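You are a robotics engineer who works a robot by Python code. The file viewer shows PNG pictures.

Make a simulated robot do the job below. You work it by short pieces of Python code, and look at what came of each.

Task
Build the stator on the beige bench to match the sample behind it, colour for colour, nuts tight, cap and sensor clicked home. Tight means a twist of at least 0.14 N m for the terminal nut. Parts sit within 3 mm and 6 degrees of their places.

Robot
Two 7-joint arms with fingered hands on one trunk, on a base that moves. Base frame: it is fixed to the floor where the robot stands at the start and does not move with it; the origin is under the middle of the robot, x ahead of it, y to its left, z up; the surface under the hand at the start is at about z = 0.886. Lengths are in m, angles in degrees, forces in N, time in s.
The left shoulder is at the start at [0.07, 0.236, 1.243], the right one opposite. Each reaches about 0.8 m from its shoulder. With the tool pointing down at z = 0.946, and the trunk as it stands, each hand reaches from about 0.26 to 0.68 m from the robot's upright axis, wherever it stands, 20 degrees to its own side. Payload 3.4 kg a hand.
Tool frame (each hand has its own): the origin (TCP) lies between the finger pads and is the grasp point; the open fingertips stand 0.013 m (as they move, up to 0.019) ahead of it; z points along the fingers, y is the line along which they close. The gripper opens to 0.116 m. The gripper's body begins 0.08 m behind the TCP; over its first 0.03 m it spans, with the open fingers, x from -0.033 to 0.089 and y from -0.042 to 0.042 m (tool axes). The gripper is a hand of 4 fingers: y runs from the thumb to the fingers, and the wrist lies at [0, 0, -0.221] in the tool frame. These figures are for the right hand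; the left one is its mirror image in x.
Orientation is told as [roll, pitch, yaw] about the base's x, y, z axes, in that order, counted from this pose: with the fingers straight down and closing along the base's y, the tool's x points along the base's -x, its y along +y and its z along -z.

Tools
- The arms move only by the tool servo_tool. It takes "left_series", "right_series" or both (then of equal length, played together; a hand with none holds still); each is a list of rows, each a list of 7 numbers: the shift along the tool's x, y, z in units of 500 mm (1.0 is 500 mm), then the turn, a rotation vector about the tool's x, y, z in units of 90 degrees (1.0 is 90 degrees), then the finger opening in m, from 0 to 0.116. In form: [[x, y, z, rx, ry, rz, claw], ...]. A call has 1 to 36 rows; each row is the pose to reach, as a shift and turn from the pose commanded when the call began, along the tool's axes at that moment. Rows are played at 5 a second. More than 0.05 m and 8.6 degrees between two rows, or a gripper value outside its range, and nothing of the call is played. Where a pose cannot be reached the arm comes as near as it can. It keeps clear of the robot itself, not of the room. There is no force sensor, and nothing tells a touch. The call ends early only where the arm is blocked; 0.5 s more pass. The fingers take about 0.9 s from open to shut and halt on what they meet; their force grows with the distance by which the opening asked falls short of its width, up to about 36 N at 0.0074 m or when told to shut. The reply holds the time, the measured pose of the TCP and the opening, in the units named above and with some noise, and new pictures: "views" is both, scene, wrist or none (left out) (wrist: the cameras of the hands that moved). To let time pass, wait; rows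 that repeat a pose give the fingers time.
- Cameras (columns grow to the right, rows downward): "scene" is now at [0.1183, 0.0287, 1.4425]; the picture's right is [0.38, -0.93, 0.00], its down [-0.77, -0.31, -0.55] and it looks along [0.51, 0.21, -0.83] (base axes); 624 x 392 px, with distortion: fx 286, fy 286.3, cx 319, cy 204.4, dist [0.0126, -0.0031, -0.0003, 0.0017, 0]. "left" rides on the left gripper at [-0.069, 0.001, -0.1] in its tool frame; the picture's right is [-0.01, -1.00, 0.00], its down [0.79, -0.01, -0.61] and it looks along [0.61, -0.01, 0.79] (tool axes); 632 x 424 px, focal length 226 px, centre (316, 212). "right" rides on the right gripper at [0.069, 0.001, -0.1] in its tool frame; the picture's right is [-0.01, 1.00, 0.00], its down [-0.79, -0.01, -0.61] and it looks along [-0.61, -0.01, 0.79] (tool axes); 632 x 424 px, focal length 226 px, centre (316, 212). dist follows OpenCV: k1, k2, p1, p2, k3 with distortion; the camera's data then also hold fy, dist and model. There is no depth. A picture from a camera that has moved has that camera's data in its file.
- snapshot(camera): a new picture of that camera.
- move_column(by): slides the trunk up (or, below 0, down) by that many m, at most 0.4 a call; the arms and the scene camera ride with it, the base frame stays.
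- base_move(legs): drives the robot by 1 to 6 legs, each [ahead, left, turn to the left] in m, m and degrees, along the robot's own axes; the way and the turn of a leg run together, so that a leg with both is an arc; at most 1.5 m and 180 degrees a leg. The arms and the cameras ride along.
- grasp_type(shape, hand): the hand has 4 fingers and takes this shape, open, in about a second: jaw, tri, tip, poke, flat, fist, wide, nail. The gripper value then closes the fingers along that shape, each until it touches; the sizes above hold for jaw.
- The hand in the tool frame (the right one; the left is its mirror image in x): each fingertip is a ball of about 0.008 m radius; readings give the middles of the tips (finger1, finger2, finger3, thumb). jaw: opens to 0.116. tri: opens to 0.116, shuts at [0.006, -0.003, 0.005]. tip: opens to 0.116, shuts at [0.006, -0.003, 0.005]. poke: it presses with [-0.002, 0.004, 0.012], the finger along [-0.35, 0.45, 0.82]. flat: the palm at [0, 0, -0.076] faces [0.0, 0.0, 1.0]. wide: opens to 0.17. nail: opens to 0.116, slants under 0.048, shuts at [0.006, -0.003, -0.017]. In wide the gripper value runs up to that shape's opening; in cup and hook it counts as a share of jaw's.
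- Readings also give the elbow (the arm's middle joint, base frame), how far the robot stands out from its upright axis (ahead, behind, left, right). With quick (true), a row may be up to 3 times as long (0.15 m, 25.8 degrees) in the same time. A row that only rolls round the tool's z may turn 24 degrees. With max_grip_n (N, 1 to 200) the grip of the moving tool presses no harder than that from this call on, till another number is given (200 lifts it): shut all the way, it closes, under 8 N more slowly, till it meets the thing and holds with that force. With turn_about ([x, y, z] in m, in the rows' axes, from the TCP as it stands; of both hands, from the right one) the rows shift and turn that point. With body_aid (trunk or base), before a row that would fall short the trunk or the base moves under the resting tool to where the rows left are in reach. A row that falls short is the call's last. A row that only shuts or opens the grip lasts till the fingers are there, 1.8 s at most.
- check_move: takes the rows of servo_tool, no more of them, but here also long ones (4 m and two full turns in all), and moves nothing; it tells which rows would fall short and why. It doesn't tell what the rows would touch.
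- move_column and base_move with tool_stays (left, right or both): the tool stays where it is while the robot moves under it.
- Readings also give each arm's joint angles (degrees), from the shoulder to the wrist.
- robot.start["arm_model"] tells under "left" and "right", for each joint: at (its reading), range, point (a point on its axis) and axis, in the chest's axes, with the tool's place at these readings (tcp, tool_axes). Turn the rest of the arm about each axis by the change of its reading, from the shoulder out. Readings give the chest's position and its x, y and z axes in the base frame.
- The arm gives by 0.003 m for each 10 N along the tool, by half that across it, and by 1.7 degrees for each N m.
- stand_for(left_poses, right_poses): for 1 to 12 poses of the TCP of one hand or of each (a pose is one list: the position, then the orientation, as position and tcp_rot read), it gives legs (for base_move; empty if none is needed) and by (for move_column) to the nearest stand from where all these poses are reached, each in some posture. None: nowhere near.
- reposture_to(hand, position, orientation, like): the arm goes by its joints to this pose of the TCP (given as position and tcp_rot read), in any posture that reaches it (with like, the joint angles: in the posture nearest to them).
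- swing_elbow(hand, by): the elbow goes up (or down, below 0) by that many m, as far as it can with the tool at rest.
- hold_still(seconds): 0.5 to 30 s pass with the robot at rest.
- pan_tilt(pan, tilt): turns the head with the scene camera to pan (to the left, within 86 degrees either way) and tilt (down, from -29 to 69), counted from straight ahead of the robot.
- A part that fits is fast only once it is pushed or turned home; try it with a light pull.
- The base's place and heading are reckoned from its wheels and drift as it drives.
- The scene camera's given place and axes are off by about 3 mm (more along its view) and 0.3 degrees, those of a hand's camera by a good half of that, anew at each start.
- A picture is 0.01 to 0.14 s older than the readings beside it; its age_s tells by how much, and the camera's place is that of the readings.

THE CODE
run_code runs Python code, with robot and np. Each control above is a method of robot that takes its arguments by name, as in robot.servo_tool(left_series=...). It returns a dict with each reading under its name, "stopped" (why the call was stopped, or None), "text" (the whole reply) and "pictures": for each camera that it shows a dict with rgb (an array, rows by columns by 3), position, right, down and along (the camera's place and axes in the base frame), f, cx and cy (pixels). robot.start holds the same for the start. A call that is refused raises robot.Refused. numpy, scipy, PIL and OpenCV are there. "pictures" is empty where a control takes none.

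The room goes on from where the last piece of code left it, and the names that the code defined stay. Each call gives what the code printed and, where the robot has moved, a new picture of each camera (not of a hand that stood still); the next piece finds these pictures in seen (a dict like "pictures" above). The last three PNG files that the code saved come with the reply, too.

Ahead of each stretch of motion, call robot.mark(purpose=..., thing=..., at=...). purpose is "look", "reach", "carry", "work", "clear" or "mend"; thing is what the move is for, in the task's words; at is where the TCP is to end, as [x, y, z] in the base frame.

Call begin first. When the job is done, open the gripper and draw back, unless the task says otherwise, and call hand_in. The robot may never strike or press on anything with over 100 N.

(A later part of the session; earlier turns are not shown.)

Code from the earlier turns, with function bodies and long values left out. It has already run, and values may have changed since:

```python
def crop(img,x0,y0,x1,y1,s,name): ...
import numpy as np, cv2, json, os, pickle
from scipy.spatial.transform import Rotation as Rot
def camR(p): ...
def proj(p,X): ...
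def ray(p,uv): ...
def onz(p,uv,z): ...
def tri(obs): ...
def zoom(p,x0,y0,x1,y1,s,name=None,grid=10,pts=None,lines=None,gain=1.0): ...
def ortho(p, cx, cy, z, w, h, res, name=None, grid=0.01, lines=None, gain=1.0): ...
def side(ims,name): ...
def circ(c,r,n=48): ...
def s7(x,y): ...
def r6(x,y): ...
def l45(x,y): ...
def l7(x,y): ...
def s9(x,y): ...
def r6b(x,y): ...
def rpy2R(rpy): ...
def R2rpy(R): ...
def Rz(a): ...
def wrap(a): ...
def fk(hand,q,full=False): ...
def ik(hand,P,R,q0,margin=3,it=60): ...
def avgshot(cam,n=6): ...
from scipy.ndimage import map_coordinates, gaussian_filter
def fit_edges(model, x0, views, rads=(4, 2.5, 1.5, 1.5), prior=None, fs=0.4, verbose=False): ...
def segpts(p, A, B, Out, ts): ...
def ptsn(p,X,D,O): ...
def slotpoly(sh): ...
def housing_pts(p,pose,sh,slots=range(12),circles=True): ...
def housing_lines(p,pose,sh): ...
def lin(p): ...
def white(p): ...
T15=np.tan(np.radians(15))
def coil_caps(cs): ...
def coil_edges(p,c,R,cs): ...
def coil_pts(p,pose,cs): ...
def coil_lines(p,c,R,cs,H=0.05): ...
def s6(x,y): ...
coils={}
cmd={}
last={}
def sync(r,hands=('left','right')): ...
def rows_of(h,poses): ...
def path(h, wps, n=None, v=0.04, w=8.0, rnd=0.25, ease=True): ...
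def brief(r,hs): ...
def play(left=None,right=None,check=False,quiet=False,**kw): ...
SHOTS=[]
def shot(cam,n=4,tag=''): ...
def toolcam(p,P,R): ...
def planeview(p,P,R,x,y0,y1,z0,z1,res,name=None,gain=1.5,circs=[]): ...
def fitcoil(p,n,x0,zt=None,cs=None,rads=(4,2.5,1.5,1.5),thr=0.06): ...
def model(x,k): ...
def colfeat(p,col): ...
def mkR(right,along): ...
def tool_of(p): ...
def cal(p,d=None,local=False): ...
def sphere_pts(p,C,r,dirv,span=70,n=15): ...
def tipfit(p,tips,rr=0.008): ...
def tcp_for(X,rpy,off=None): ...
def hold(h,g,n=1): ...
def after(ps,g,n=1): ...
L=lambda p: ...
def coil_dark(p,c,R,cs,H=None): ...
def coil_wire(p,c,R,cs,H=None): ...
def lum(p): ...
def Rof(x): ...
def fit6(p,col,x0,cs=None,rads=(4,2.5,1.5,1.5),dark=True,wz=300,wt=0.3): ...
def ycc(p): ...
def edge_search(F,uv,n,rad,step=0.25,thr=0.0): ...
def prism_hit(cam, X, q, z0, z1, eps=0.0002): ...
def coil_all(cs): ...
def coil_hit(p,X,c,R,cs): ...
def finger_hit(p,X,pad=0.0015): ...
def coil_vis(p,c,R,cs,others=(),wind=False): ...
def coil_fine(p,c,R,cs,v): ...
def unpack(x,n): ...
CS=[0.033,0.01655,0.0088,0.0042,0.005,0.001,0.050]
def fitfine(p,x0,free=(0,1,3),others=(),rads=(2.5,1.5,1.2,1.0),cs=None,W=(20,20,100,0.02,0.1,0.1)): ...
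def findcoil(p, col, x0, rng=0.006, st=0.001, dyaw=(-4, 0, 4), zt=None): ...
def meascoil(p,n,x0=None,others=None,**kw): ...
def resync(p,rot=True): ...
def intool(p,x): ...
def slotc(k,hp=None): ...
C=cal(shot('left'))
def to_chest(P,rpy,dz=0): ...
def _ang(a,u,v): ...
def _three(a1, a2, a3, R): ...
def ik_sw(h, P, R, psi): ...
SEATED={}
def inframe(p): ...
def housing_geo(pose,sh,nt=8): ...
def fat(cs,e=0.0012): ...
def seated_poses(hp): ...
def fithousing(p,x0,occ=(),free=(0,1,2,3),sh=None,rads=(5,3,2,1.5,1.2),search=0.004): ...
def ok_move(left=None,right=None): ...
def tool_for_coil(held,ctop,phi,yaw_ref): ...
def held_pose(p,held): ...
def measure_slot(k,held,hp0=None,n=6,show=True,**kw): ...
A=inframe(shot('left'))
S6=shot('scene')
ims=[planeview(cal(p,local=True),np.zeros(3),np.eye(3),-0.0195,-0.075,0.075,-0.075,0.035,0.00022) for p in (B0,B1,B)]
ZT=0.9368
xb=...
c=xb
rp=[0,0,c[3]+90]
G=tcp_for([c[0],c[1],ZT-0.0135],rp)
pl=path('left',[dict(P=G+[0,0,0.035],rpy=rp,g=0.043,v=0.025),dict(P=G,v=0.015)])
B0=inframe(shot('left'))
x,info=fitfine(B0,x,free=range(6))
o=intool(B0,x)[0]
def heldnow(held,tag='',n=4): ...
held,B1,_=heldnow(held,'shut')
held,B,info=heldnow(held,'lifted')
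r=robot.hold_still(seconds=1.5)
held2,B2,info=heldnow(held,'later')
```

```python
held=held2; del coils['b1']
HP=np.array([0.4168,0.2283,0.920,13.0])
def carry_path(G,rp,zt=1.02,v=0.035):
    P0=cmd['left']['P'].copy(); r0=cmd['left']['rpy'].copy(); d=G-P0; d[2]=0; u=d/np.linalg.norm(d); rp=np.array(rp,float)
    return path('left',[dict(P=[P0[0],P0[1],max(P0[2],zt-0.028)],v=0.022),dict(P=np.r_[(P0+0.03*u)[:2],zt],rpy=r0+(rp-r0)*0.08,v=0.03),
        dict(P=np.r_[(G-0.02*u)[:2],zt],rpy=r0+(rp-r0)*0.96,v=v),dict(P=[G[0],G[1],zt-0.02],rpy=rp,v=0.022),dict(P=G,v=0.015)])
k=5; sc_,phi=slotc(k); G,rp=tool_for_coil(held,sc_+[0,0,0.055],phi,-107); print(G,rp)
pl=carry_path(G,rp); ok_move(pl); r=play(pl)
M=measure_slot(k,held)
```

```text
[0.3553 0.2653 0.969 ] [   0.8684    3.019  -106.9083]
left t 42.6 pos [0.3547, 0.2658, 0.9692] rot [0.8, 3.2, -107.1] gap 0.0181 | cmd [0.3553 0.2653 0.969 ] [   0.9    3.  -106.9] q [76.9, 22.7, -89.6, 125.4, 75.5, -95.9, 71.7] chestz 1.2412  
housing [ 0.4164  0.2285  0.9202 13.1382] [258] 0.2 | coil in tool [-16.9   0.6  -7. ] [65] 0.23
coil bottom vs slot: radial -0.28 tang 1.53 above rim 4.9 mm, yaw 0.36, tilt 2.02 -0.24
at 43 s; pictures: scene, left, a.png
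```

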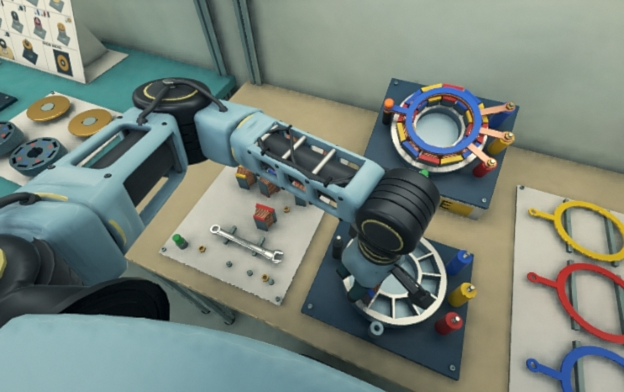

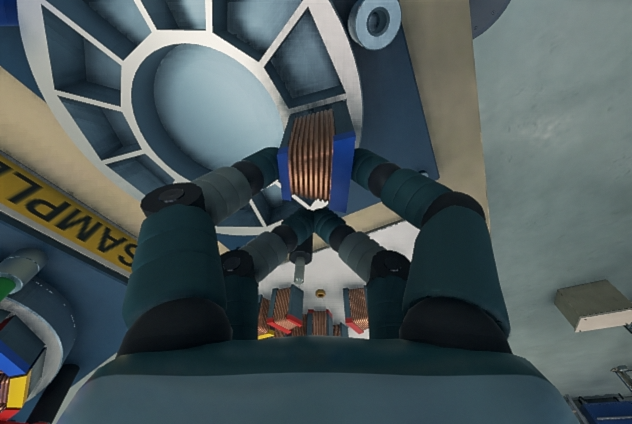

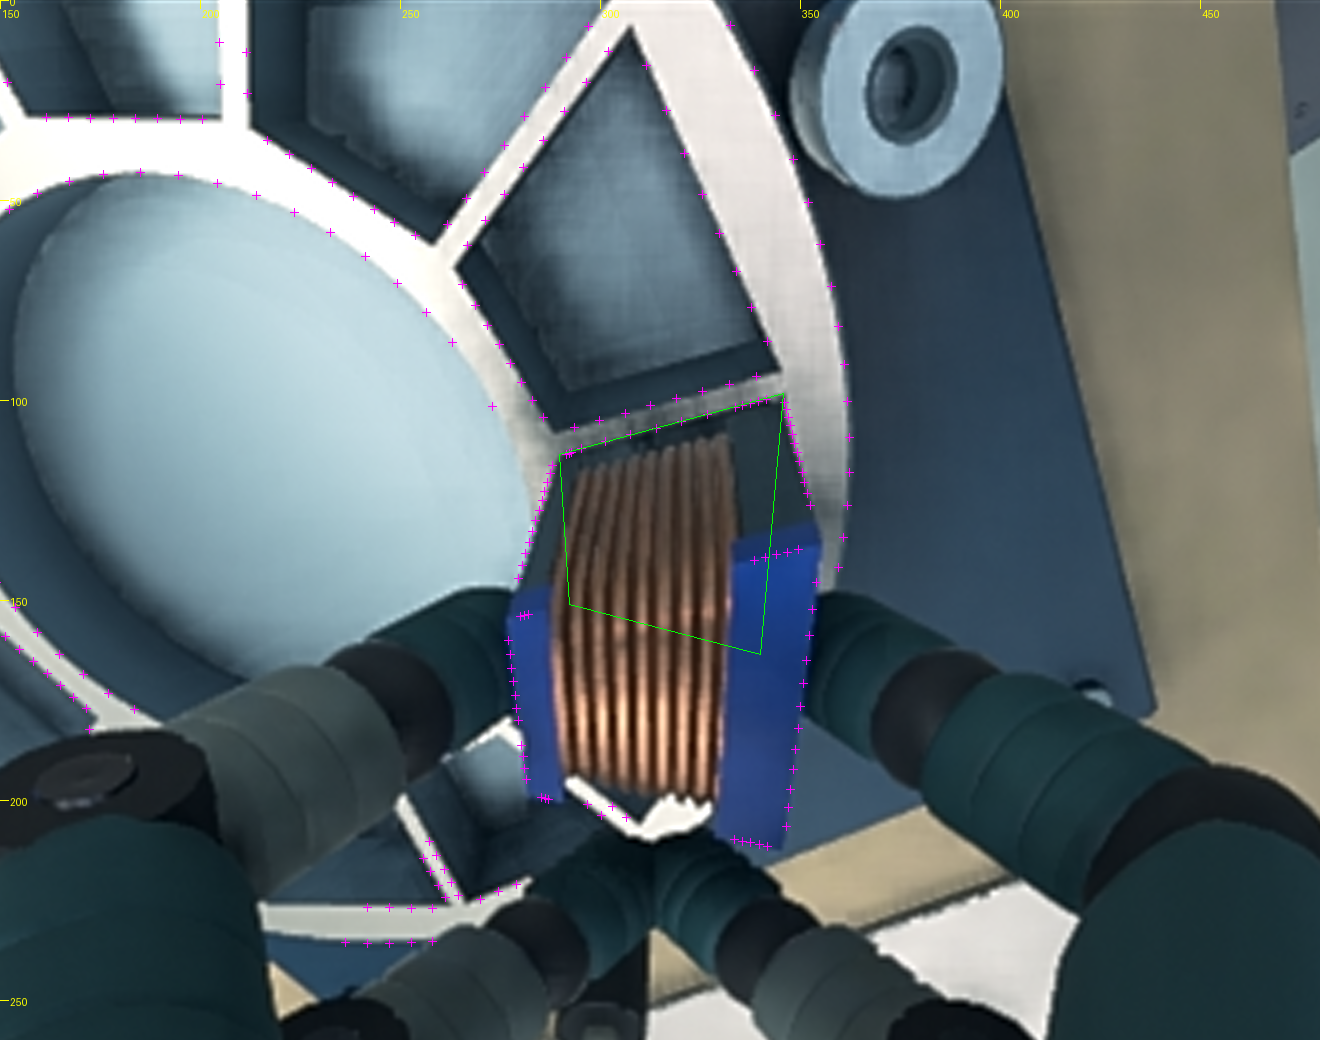

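```python
Pclean=[inframe(p) for p in SHOTS if p['tag']=='slot6'][0]
for p,occ in ((Pclean,[]),(M['p'],[(M['x'][:3],Rz(M['x'][3]))])):
    x,info=fithousing(p,HP,occ=occ,free=(0,1,3,4,5,6,7,8,9,10),search=0); print(x[:6],x[6:]*1000,info['n'],info['med'])
    x,info=fithousing(p,HP,occ=occ,free=(0,1,3,6,7,8,9,10),search=0); print(x[:6],x[6:]*1000,info['n'],info['med'])
lib13 = r'''
def copper(p):
    a=np.asarray(p['rgb'],float)/255; return np.clip((a[...,0]-a[...,2])/(a.max(2)+0.05),-0.02,0.22)
def windshift(p,ref,held):
    # how far (px) the winding's lower edge has moved against the reference picture
    out=[]
    for q in (p,ref):
        P,R=q['tool']; c=P+R@held[0]; Rw=R@held[1]; s=np.sign((Rw.T@(q['position']-c))[1]); xs=np.linspace(-0.009,0.005,15)
        X=np.stack([xs,s*(CS[1]+xs*T15-0.002),np.full(15,-0.047)],1)@Rw.T+c
        uv,n=ptsn(q,X,np.tile(Rw@[1,s*T15,0],(15,1)),np.tile(Rw@[0,s,0],(15,1)))
        t=np.arange(-6,6.01,0.1); Q=uv[:,None]+t[None,:,None]*n[:,None]; v=map_coordinates(copper(q),[Q[...,1],Q[...,0]],order=1).mean(0)
        v=(v-v[-15:].mean())/(v[:15].mean()-v[-15:].mean()+1e-9); out.append(t[np.argmax(v<0.5)])
    return out[0]-out[1]
def fitcap(p,x0,free=(0,1,2,3),kinds=(0,)):
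    x0=np.array(x0,float); free=list(free); F=ycc(p); K=coil_all(CS)[2]
    def full(y): x=x0.copy(); x[free]=y; return x
    def pose(y): x=full(y); return x[:3],Rz(x[3])@Rof(x)
    v=coil_vis(p,*pose(x0[free]),CS)&np.isin(K,kinds); W=np.array([20,20,100,0.02,0.1,0.1])
    y,info=fit_edges(lambda y,k:coil_fine(p,*pose(y),CS,v),x0[free],[(F,0.025)],rads=(3,2,1.2,1.0),prior=lambda y:(y-x0[free])*W[free])
    info['pts']=coil_fine(p,*pose(y),CS,v)[0]; return full(y),info
'''
open('lib13.py','w').write(lib13); exec(lib13)
for p in (B1,B,B2,M['p']):
    x,info=fitcap(p,held_pose(p,held)); print(np.round(intool(p,x)[0]*1000,2),round(x[3]-held_pose(p,held)[3],2),info['n'],round(info['med'],2),'wind',round(windshift(p,B2,held),2))
side([zoom(p,265,90,370,220,5.5,gain=1.6,lines=coil_wire(p,held_pose(p,held)[:3],p['tool'][1]@held[1],CS)) for p in (B2,M['p'])],'a.png')
```

```text
[ 0.4167  0.2283  0.92   13.0891 -0.2891 -0.0559] [52.3376 86.1155  3.2664 46.9233 97.3925] [317] 0.0843230587780145
[ 0.4168  0.2283  0.92   13.1078  0.      0.    ] [52.3294 86.1412  3.2636 46.9132 97.4336] [317] 0.1173254051012132
[ 0.4164  0.2286  0.92   13.1198 -0.4511  0.0957] [52.3902 86.2136  3.2313 47.0015 97.5096] [259] 0.09692277633918789
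[ 0.4165  0.2286  0.92   13.1433  0.      0.    ] [52.3985 86.3272  3.2316 47.0009 97.7006] [259] 0.14727675161053358
[-17.28  -0.24  -8.66] -0.0 [32] 0.12 wind -3.3
[-17.3    0.53  -7.15] 0.01 [32] 0.11 wind 0.0
[-17.24   0.52  -7.1 ] 0.05 [33] 0.08 wind 0.0
[-16.83   0.53  -6.73] -0.11 [39] 0.16 wind -0.4
at 43 s; pictures: a.png
```

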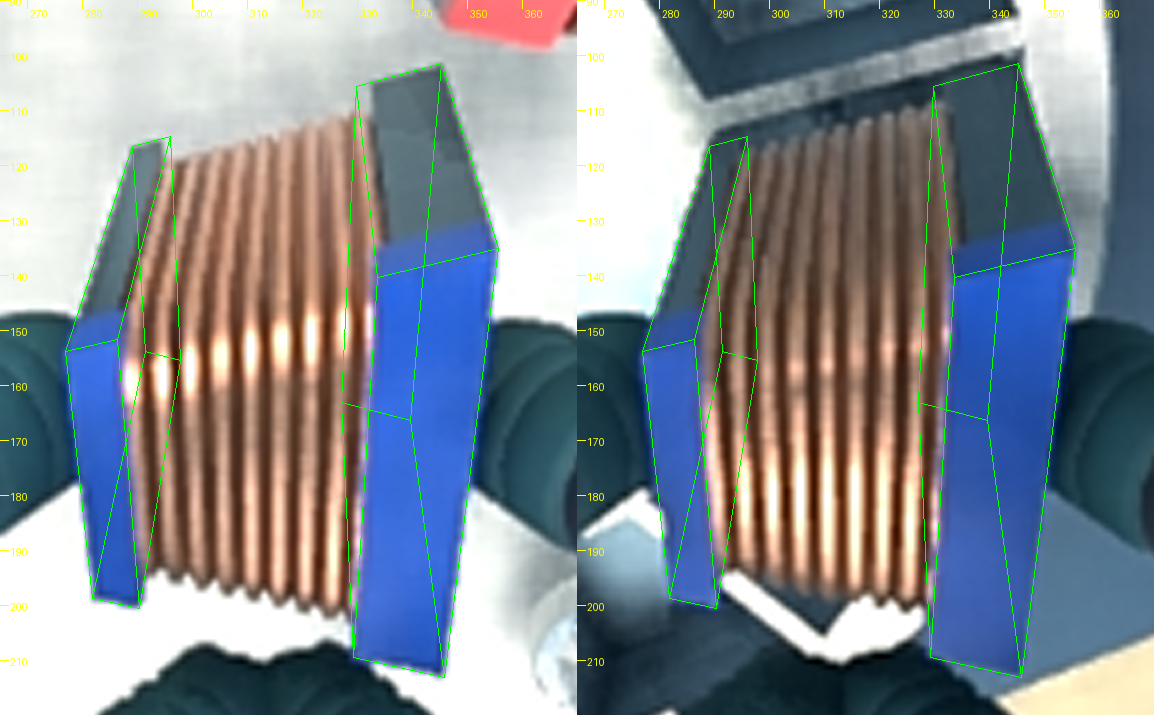

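```python
HS=[0.05235,0.08615,0.00325,0.04695,0.09745]
lib14 = r'''
def measure_slot(k,held,ref,hp0=None,n=6,show=True,p=None,**kw):
    p=inframe(shot('left',n,tag='slot%d'%k)) if p is None else p
    x0=held_pose(p,held); xc,ic=fitcap(p,x0); ws=windshift(p,ref,held); dh=intool(p,xc)[0]-held[0]
    R=Rz(x0[3])@Rof(x0)
    hp,ih=fithousing(p,HP if hp0 is None else hp0,occ=[(x0[:3],R)],free=(0,1,2,3,4,5),**kw); Rh=Rof(hp)@Rz(hp[3]+30*k)
    sc=hp[:3]+Rh@[(HS[0]+HS[1])/2,0,0]; phi=hp[3]+30*k
    bot=x0[:3]+R@[0,0,-CS[6]]; e=Rh.T@(bot-sc); er=Rot.from_matrix(Rh.T@R).as_euler('xyz',degrees=True)
    print('housing',hp[:6],ih['n'],round(ih['med'],2),'| coil moved in hand',np.round(dh*1000,1),'yaw %.1f'%(xc[3]-x0[3]),'wind %.1f px'%ws,ic['n'],round(ic['med'],2))
    print('coil bottom vs slot: radial %.2f tang %.2f above rim %.1f mm, tilt %.2f %.2f yaw %.2f'%(*(e*1000),*er))
    if show:
        Q=slotpoly(HS); Q=np.vstack([Q,Q[:1]])@Rh.T+hp[:3]
        zoom(p,200,20,430,240,4.5,'a.png',gain=1.4,grid=50,pts=np.vstack([ic['pts'],ih['pts']]),lines=[proj(p,Q)])
    good=ic['n'][0]>20 and np.abs(dh).max()<0.0012 and abs(ws)<1.5 and ih['med']<0.25 and ih['n'][0]>60
    return dict(p=p,hp=hp,e=e,er=er,ic=ic,ih=ih,phi=phi,sc=sc,Rh=Rh,dh=dh,ws=ws,good=good)
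def slot_pose(M,held,above):
    o,Rct=held; R=Rz(M['phi'])@Rct.T; rp=R2rpy(R); y=cmd['left']['rpy'][2]; rp[2]=y+wrap(rp[2]-y)
    return M['sc']+[0,0,above+CS[6]]-R@o,rp
'''
open('lib14.py','w').write(lib14); exec(lib14)
M=measure_slot(5,held,B2,p=M['p'],show=False)
G1,rp=slot_pose(M,held,0.002); G2,_=slot_pose(M,held,-0.004); print(G1-cmd['left']['P'],rp)
pl=path('left',[dict(P=G1,rpy=rp,n=1),dict(P=G2,n=2)],ease=False)
r=play(pl)
M2=measure_slot(5,held,B2)
```

```text
housing [ 0.4163  0.2286  0.9201 13.1187 -0.4411  0.0982] [260] 0.1 | coil moved in hand [0.3 0.  0.2] yaw -0.1 wind -0.4 px [39] 0.16
coil bottom vs slot: radial -0.61 tang 0.02 above rim 4.9 mm, tilt -0.45 -0.04 yaw -0.12
[-0.0006  0.0002 -0.0029] [   0.8684    3.019  -106.7896]
left t 43.7 pos [0.3553, 0.2657, 0.9613] rot [0.8, 3.2, -107.1] gap 0.0181 | cmd [0.3547 0.2655 0.9601] [   0.9    3.  -106.8] q [76.1, 23.0, -90.6, 125.0, 74.1, -95.1, 71.3] chestz 1.2412  
housing [ 0.4155  0.2277  0.9194 13.21   -0.4396  0.1029] [247] 0.1 | coil moved in hand [ 0.2  0.  -0.2] yaw -0.0 wind -0.4 px [39] 0.14
coil bottom vs slot: radial -0.58 tang -1.23 above rim -3.3 mm, tilt -0.45 -0.03 yaw -0.09
at 44 s; pictures: scene, left, a.png
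```

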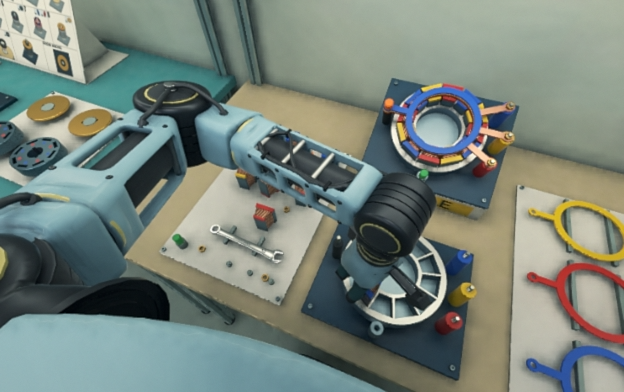

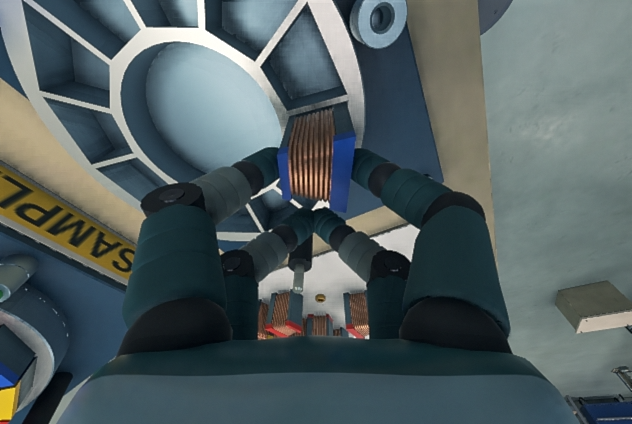

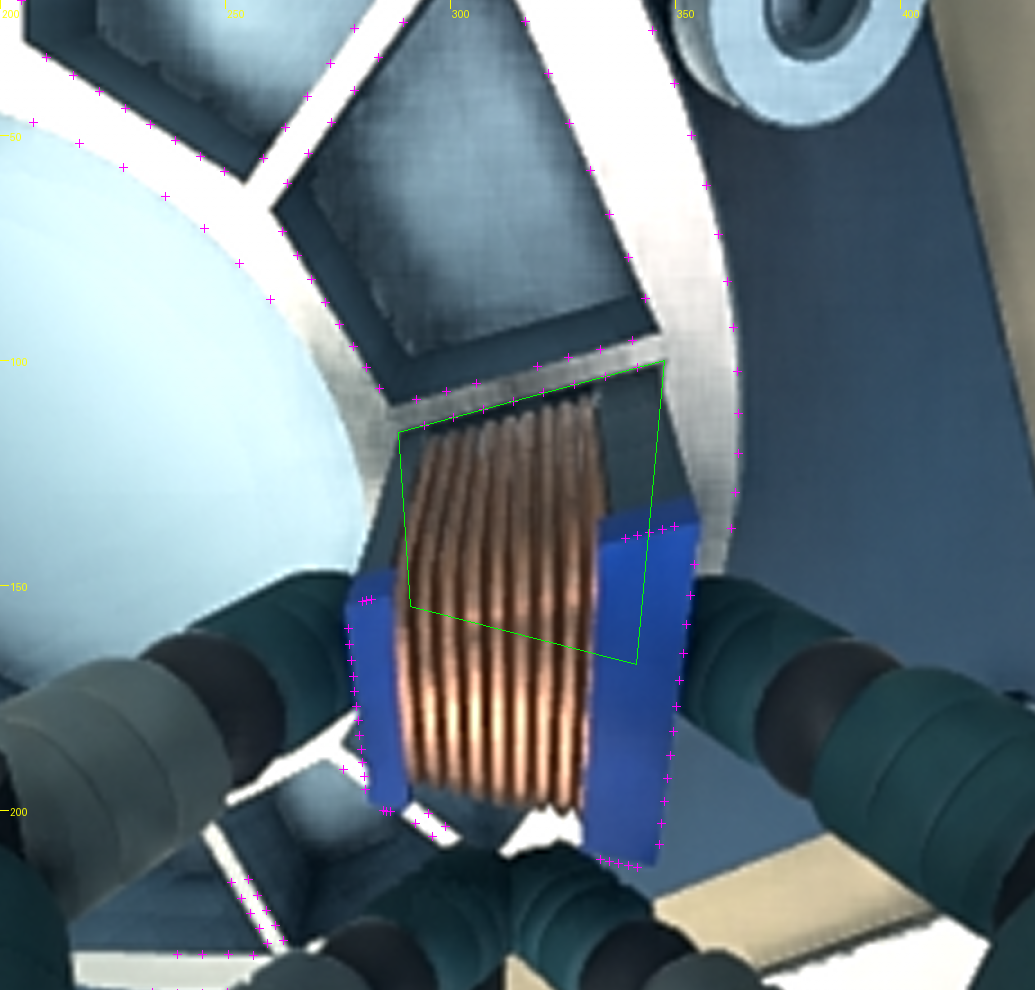

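```python
hpC,_=fithousing(Pclean,HP,free=(0,1,2,3,4,5),search=0); print(hpC[:6])
ims=[]
for d in (0.022,0.028):
    ls=housing_lines(Pclean,hpC[:4]-[0,0,d,0],HS)
    ims.append(zoom(Pclean,40,0,350,200,2.2,gain=2.0,grid=50,lines=ls[:13]))
side(ims,'a.png')
F=lum(Pclean)
for d in np.arange(0.018,0.032,0.001):
    X=circ(hpC[:3]-[0,0,d],HS[3],360); cam=Pclean['position']; e=(X-X.mean(0)); e/=np.linalg.norm(e,axis=1)[:,None]
    v=((cam-X)*e).sum(1)<-0.06; v&=~finger_hit(Pclean,X,0.003)
    a=proj(Pclean,X[v]+[0,0,-0.0006]); b=proj(Pclean,X[v]+[0,0,0.0006]); print(round(d*1000),v.sum(),round((map_coordinates(F,[a[:,1],a[:,0]],order=1)-map_coordinates(F,[b[:,1],b[:,0]],order=1)).mean(),3),end=' | ')
zoom(Pclean,40,0,350,200,4.2,'b.png',gain=2.2,grid=50)
```

```text
[ 0.4168  0.2284  0.9199 13.089  -0.2852 -0.0583]
18 103 -0.005 | 19 104 -0.005 | 20 104 -0.005 | 21 104 -0.007 | 22 105 -0.005 | 23 105 0.012 | 24 105 0.019 | 25 106 0.015 | 26 106 0.016 | 27 107 0.018 | 28 108 0.018 | 29 108 0.02 | 30 109 0.023 | 31 109 0.025 | 32 109 0.024 |
at 44 s; pictures: a.png, b.png
```

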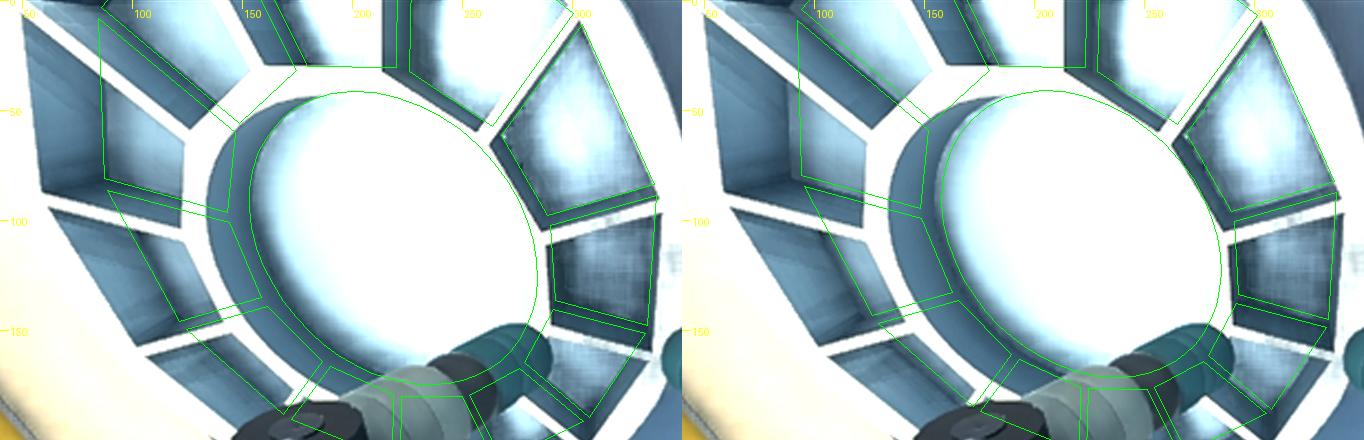

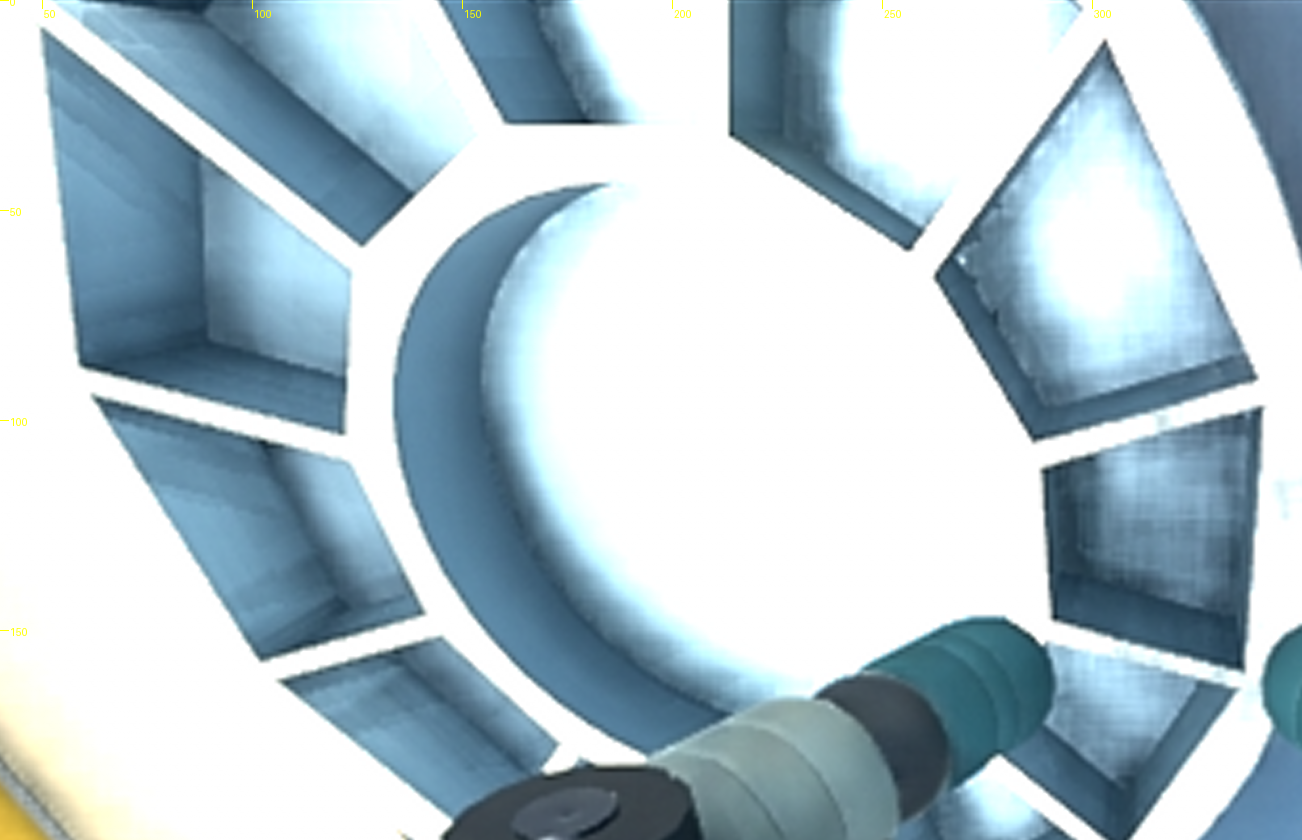

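```python
FLOOR=0.898
G3,rp=slot_pose(M2,held,-0.0222); G3[:2]=(G3[:2]+cmd['left']['P'][:2])/2; print(G3-cmd['left']['P'])
r=play(path('left',[dict(P=G3,rpy=rp,v=0.007)]))
M3=measure_slot(5,held,B2,show=False)
robot.mark(purpose='clear',thing='blue coil',at=(G3+[0,0,0.06]).tolist())
r=play(hold('left',0.042,1))
D=inframe(shot('left')); hp,ih=fithousing(D,HP,occ=[(held_pose(D,held)[:3],D['tool'][1]@held[1])],free=range(6))
x,info=fitcap(D,np.r_[slotc(5,hp)[0]+[0,0,0.028],slotc(5,hp)[1],hp[4:6]*0]); Rh=Rof(hp)@Rz(hp[3]+150); print(hp[:6],ih['med'],'seated top vs slot',(Rh.T@(x[:3]-hp[:3])-[0.06925,0,0])*1000,x[3]-slotc(5,hp)[1],info['n'],info['med'])
zoom(D,200,20,430,240,4.5,'a.png',gain=1.4,grid=50,pts=np.vstack([info['pts'],ih['pts']]))
```

```text
[-0.0005 -0.0005 -0.0189]
left t 44.9 pos [0.3533, 0.2644, 0.9408] rot [0.8, 3.2, -107.1] gap 0.0181 | cmd [0.3543 0.265  0.9412] [   0.9    3.  -106.7] q [74.4, 22.7, -93.0, 124.0, 71.0, -93.5, 71.2] chestz 1.2412  
housing [ 0.4158  0.2287  0.9199 13.32   -0.4554  0.0908] [218] 0.11 | coil moved in hand [0.  0.1 0.1] yaw -0.1 wind -6.0 px [37] 0.16
coil bottom vs slot: radial -0.26 tang 0.13 above rim -22.7 mm, tilt -0.46 -0.04 yaw -0.11
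left t 46.2 pos [0.353, 0.2646, 0.9409] rot [0.9, 3.1, -107.0] gap 0.0419 | cmd [0.3543 0.265  0.9412] [   0.9    3.  -106.7] q [74.3, 22.9, -92.9, 124.1, 71.0, -93.4, 71.1] chestz 1.2412  
[ 0.4161  0.2286  0.9203 13.2957 -0.3332  0.0605] 0.11981910366626003 seated top vs slot [-0.1366  0.3914 25.9394] -0.09116378415413351 [40] 0.1162728560225586
at 46 s; pictures: scene, left, a.png
```

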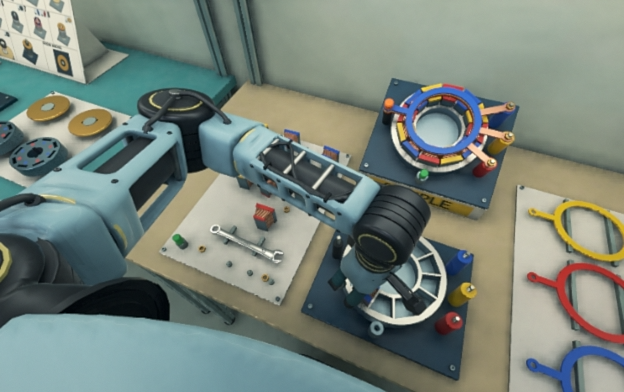

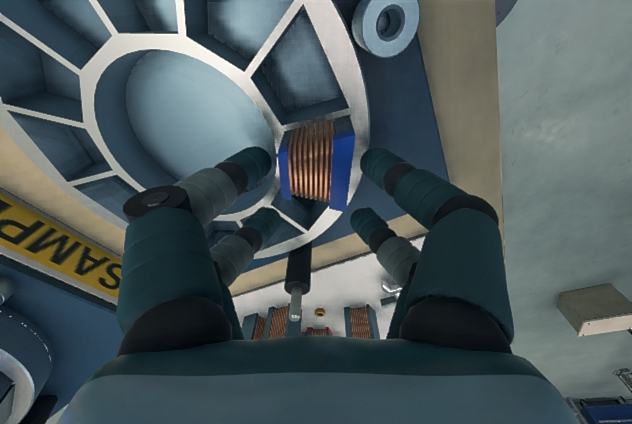

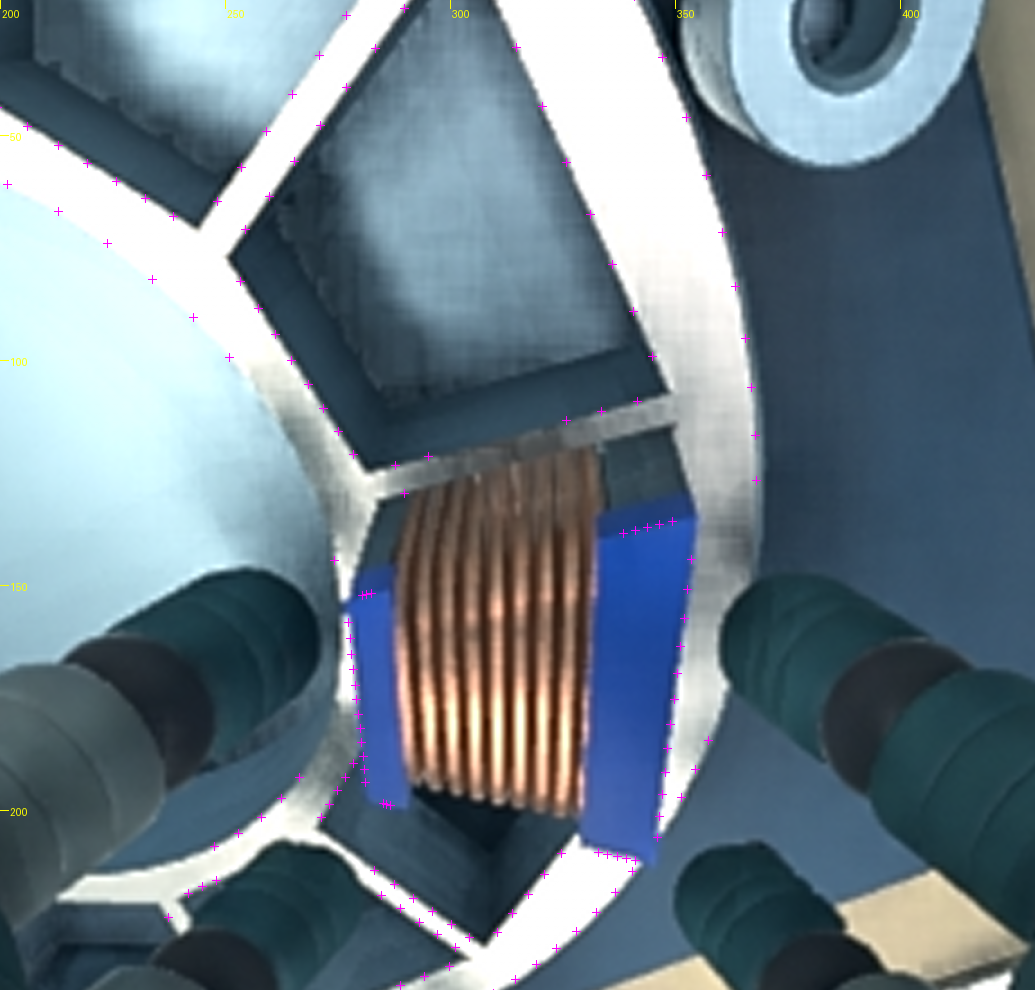

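```python
SEATED[5]='b1'; FLOOR=0.896
Ab=[inframe(p) for p in SHOTS if p['cam']=='left' and abs(p['cmd']['left']['P'][2]-1.035)<1e-3][0]
X=onz(B0,[(110,-5),(96,66),(232,35),(190,108),(250,37)],ZT); print(X)
X=onz(Ab,[(437/2,104/2),(413/2,95/2),(508/2,140/2),(545/2,70/2),(531/2,66/2)],ZT); print(X)
mi=(X[2]+X[3])/2; e=X[3]-X[2]; nn=np.array([e[1],-e[0],0]); nn/=np.linalg.norm(nn); nn*=np.sign(nn@(X[0]-mi)); c=mi+0.0165*nn
for p in (Ab,B0,B2):
    x,info=fitfine(p,np.r_[c[:2],ZT,np.degrees(np.arctan2(nn[1],nn[0])),0,0],rads=(6,4,2,1.2)); x,info=fitfine(p,x,free=range(6)); print(x,info['n'],info['med'])
    if p is Ab: xf=x
xs,info=meascoil(S6,'b2',rng=0.02,dyaw=range(-40,41,5),others=[(xf[:3],Rz(xf[3]))]); print(xs,info['n'],info['med'])
xa,info=meascoil(Ab,'b2',x0=xs[[0,1,3]],others=[(xf[:3],Rz(xf[3]))]); print(xa,info['n'],info['med'])
coils['b2']=xa[[0,1,3]]; coils['f2']=xf[[0,1,3]]; coils['r1']=np.array([0.3632,0.5072,14.8])
for n in ('b4','y3','r3','b3','r4','y4'):
    print(n,coils[n],meascoil(S6,n)[0][[0,1,3]])
side([zoom(Ab,130,0,300,110,4,lines=L(Ab)),zoom(S6,230,115,345,215,6,lines=L(S6))],'a.png')
```

```text
[[0.4494 0.5574 0.9368]
 [0.4488 0.5802 0.9368]
 [0.4177 0.5421 0.9368]
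 [0.4191 0.5721 0.9368]
 [0.4131 0.5387 0.9368]]
[[0.4453 0.5776 0.9368]
 [0.453  0.5807 0.9368]
 [0.4202 0.5706 0.9368]
 [0.4213 0.5444 0.9368]
 [0.4255 0.5466 0.9368]]
[ 0.4375  0.5597  0.9376  2.1096 -0.1098 -0.5344] [47] 0.0928804155625715
[ 0.436   0.5562  0.9369  2.1858  0.0738 -0.3063] [36] 0.07563005535615269
[ 0.4347  0.5573  0.9405  6.7916  0.7692 -0.3443] [40] 0.35176405226531127
[ 0.4743  0.5619  0.9368 -9.7927  0.      0.    ] [58] 0.15178834146586753
[ 0.474   0.5604  0.9368 -9.4591  0.      0.    ] [19] 0.035828408650001295
b4 [0.584  0.4876 6.7496] [0.5836 0.4895 8.8621]
y3 [  0.5156   0.4957 104.4   ] [  0.5159   0.4949 105.7199]
r3 [ 0.4614  0.4796 21.2   ] [ 0.4625  0.4795 22.054 ]
b3 [ 0.5758  0.604  16.9365] [ 0.5762  0.6048 16.74  ]
r4 [ 0.5203  0.6016 10.8029] [ 0.5213  0.6006 11.9275]
y4 [ 0.5512  0.6922 12.9847] [ 0.5523  0.691  17.0665]
at 46 s; pictures: a.png
```

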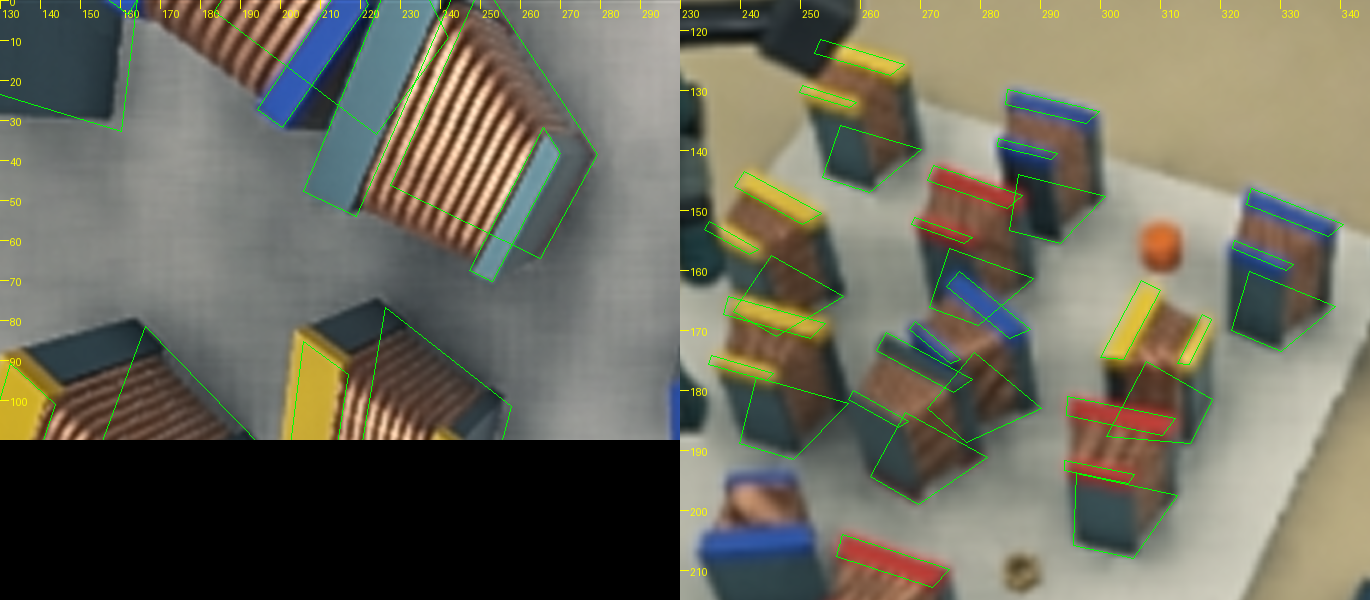

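```python
lib15 = r'''
def finger_spheres(P,rpy,ynear,yidle,h='left'):
    R=rpy2R(rpy); out=[]; sx=-1 if h=='left' else 1
    for x,y in ((sx*0.019,ynear),(-sx*0.019,yidle)):
        for s in (1,-1):
            T=np.array([x,s*y,0.005]); K=np.array([x,s*(0.036+0.44*y),-0.045])
            for t in np.linspace(0,1,14): out.append(np.r_[P+R@(T+(K-T)*t),0.008+0.0035*t])
    return np.array(out)
def d_prism(S,c,th,z0,z1):
    o,i=coil_caps(CS); q=np.array([i[0],o[1],o[2],i[3]])[:,:2]; X=((S[:,:3]-np.r_[c[:2],0])@Rz(th))[:,:2]; d=np.full(len(S),9.); ins=np.ones(len(S),bool)
    for k in range(4):
        a,b=q[k],q[(k+1)%4]; e=b-a; t=np.clip((X-a)@e/(e@e),0,1); d=np.minimum(d,np.linalg.norm(X-a-t[:,None]*e,axis=1)); ins&=((X-a)@[e[1],-e[0]])<0
    d=np.where(ins,0,d); dz=np.maximum(0,np.maximum(S[:,2]-z1,z0-S[:,2])); return (np.hypot(d,dz)-S[:,3]).min()
def d_cyl(S,c,r,z1):
    d=np.maximum(0,np.linalg.norm(S[:,:2]-np.array(c[:2]),axis=1)-r); return (np.hypot(d,np.maximum(0,S[:,2]-z1))-S[:,3]).min()
def pick_clear(n,s,depth=0.0135,g=0.043,skip=(),shift=(0,0),tilt=(0,0)):
    c=coils[n]; R=rpy2R([0,0,c[2]-90*s])@Rot.from_euler('xy',tilt,degrees=True).as_matrix(); rp=R2rpy(R)
    G=tcp_for(np.r_[c[:2],ZT-depth]+Rz(c[2])@[shift[0],shift[1],0],rp); S=np.vstack([finger_spheres(G,rp,g/2+0.0085,g/2+0.0085),finger_spheres(G,rp,0.023,0.006)])
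    d={m:round(d_prism(S,q,q[2],0.886,ZT)*1000,1) for m,q in coils.items() if m!=n and m not in skip}
    return sorted(d.items(),key=lambda t:t[1])[:2]
'''
open('lib15.py','w').write(lib15); exec(lib15)
coils['y1']=np.array([0.4222,0.6185,16.8]); coils['y2']=np.array([0.4692,0.665,1.1]); coils['b4']=np.array([0.5825,0.4895,7.0]); coils['b3']=np.array([0.5748,0.6055,16.4])
done=[]
for n,s in (('y3',-1),('r3',1),('y2',1),('b4',1),('r4',1),('y1',1),('b3',1),('y4',1),('r1',-1)):
    print(n,pick_clear(n,s,skip=done),pick_clear(n,s,skip=done,g=0.038)); done.append(n)
print('b3 first',pick_clear('b3',1,skip=['y3','r3','y2','b4'],g=0.038))
for t in (-15,15):
    print(t,pick_clear('r4',1,skip=['y3','r3','y2','b4'],g=0.038,tilt=(t,0)),pick_clear('b3',1,skip=['y3','r3','y2','b4'],g=0.038,tilt=(t,0)))
zoom(D,255,225,345,330,9,'a.png',gain=1.8)
zoom(Pclean,340,90,410,160,10,'b.png',gain=1.5)
zoom(inframe(C),290,105,355,180,10,'c.png',gain=1.8)
```

```text
y3 [('b4', np.float64(-1.7)), ('b2', np.float64(12.0))] [('b4', np.float64(-2.0)), ('b2', np.float64(13.0))]
r3 [('b2', np.float64(1.3)), ('f2', np.float64(10.6))] [('b2', np.float64(2.6)), ('f2', np.float64(10.6))]
y2 [('y1', np.float64(12.5)), ('y4', np.float64(17.5))] [('y1', np.float64(12.8)), ('y4', np.float64(19.0))]
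b4 [('b2', np.float64(44.0)), ('b3', np.float64(50.9))] [('b2', np.float64(45.3)), ('b3', np.float64(50.9))]
r4 [('b3', np.float64(-6.9)), ('b2', np.float64(8.8))] [('b3', np.float64(-5.4)), ('b2', np.float64(9.0))]
y1 [('f2', np.float64(37.2)), ('b2', np.float64(44.3))] [('f2', np.float64(37.2)), ('b2', np.float64(44.3))]
b3 [('y4', np.float64(20.4)), ('b2', np.float64(36.9))] [('y4', np.float64(20.4)), ('b2', np.float64(38.2))]
y4 [('b2', np.float64(97.3)), ('f2', np.float64(106.4))] [('b2', np.float64(97.9)), ('f2', np.float64(107.1))]
r1 [('f2', np.float64(28.1)), ('b2', np.float64(53.5))] [('f2', np.float64(29.3)), ('b2', np.float64(54.7))]
b3 first [('r4', np.float64(-4.6)), ('y4', np.float64(20.4))]
-15 [('b3', np.float64(1.0)), ('b2', np.float64(7.3))] [('r4', np.float64(-9.6)), ('y4', np.float64(21.4))]
15 [('b3', np.float64(-9.6)), ('b2', np.float64(10.1))] [('r4', np.float64(1.8)), ('y4', np.float64(20.5))]
at 46 s; pictures: a.png, b.png, c.png
```

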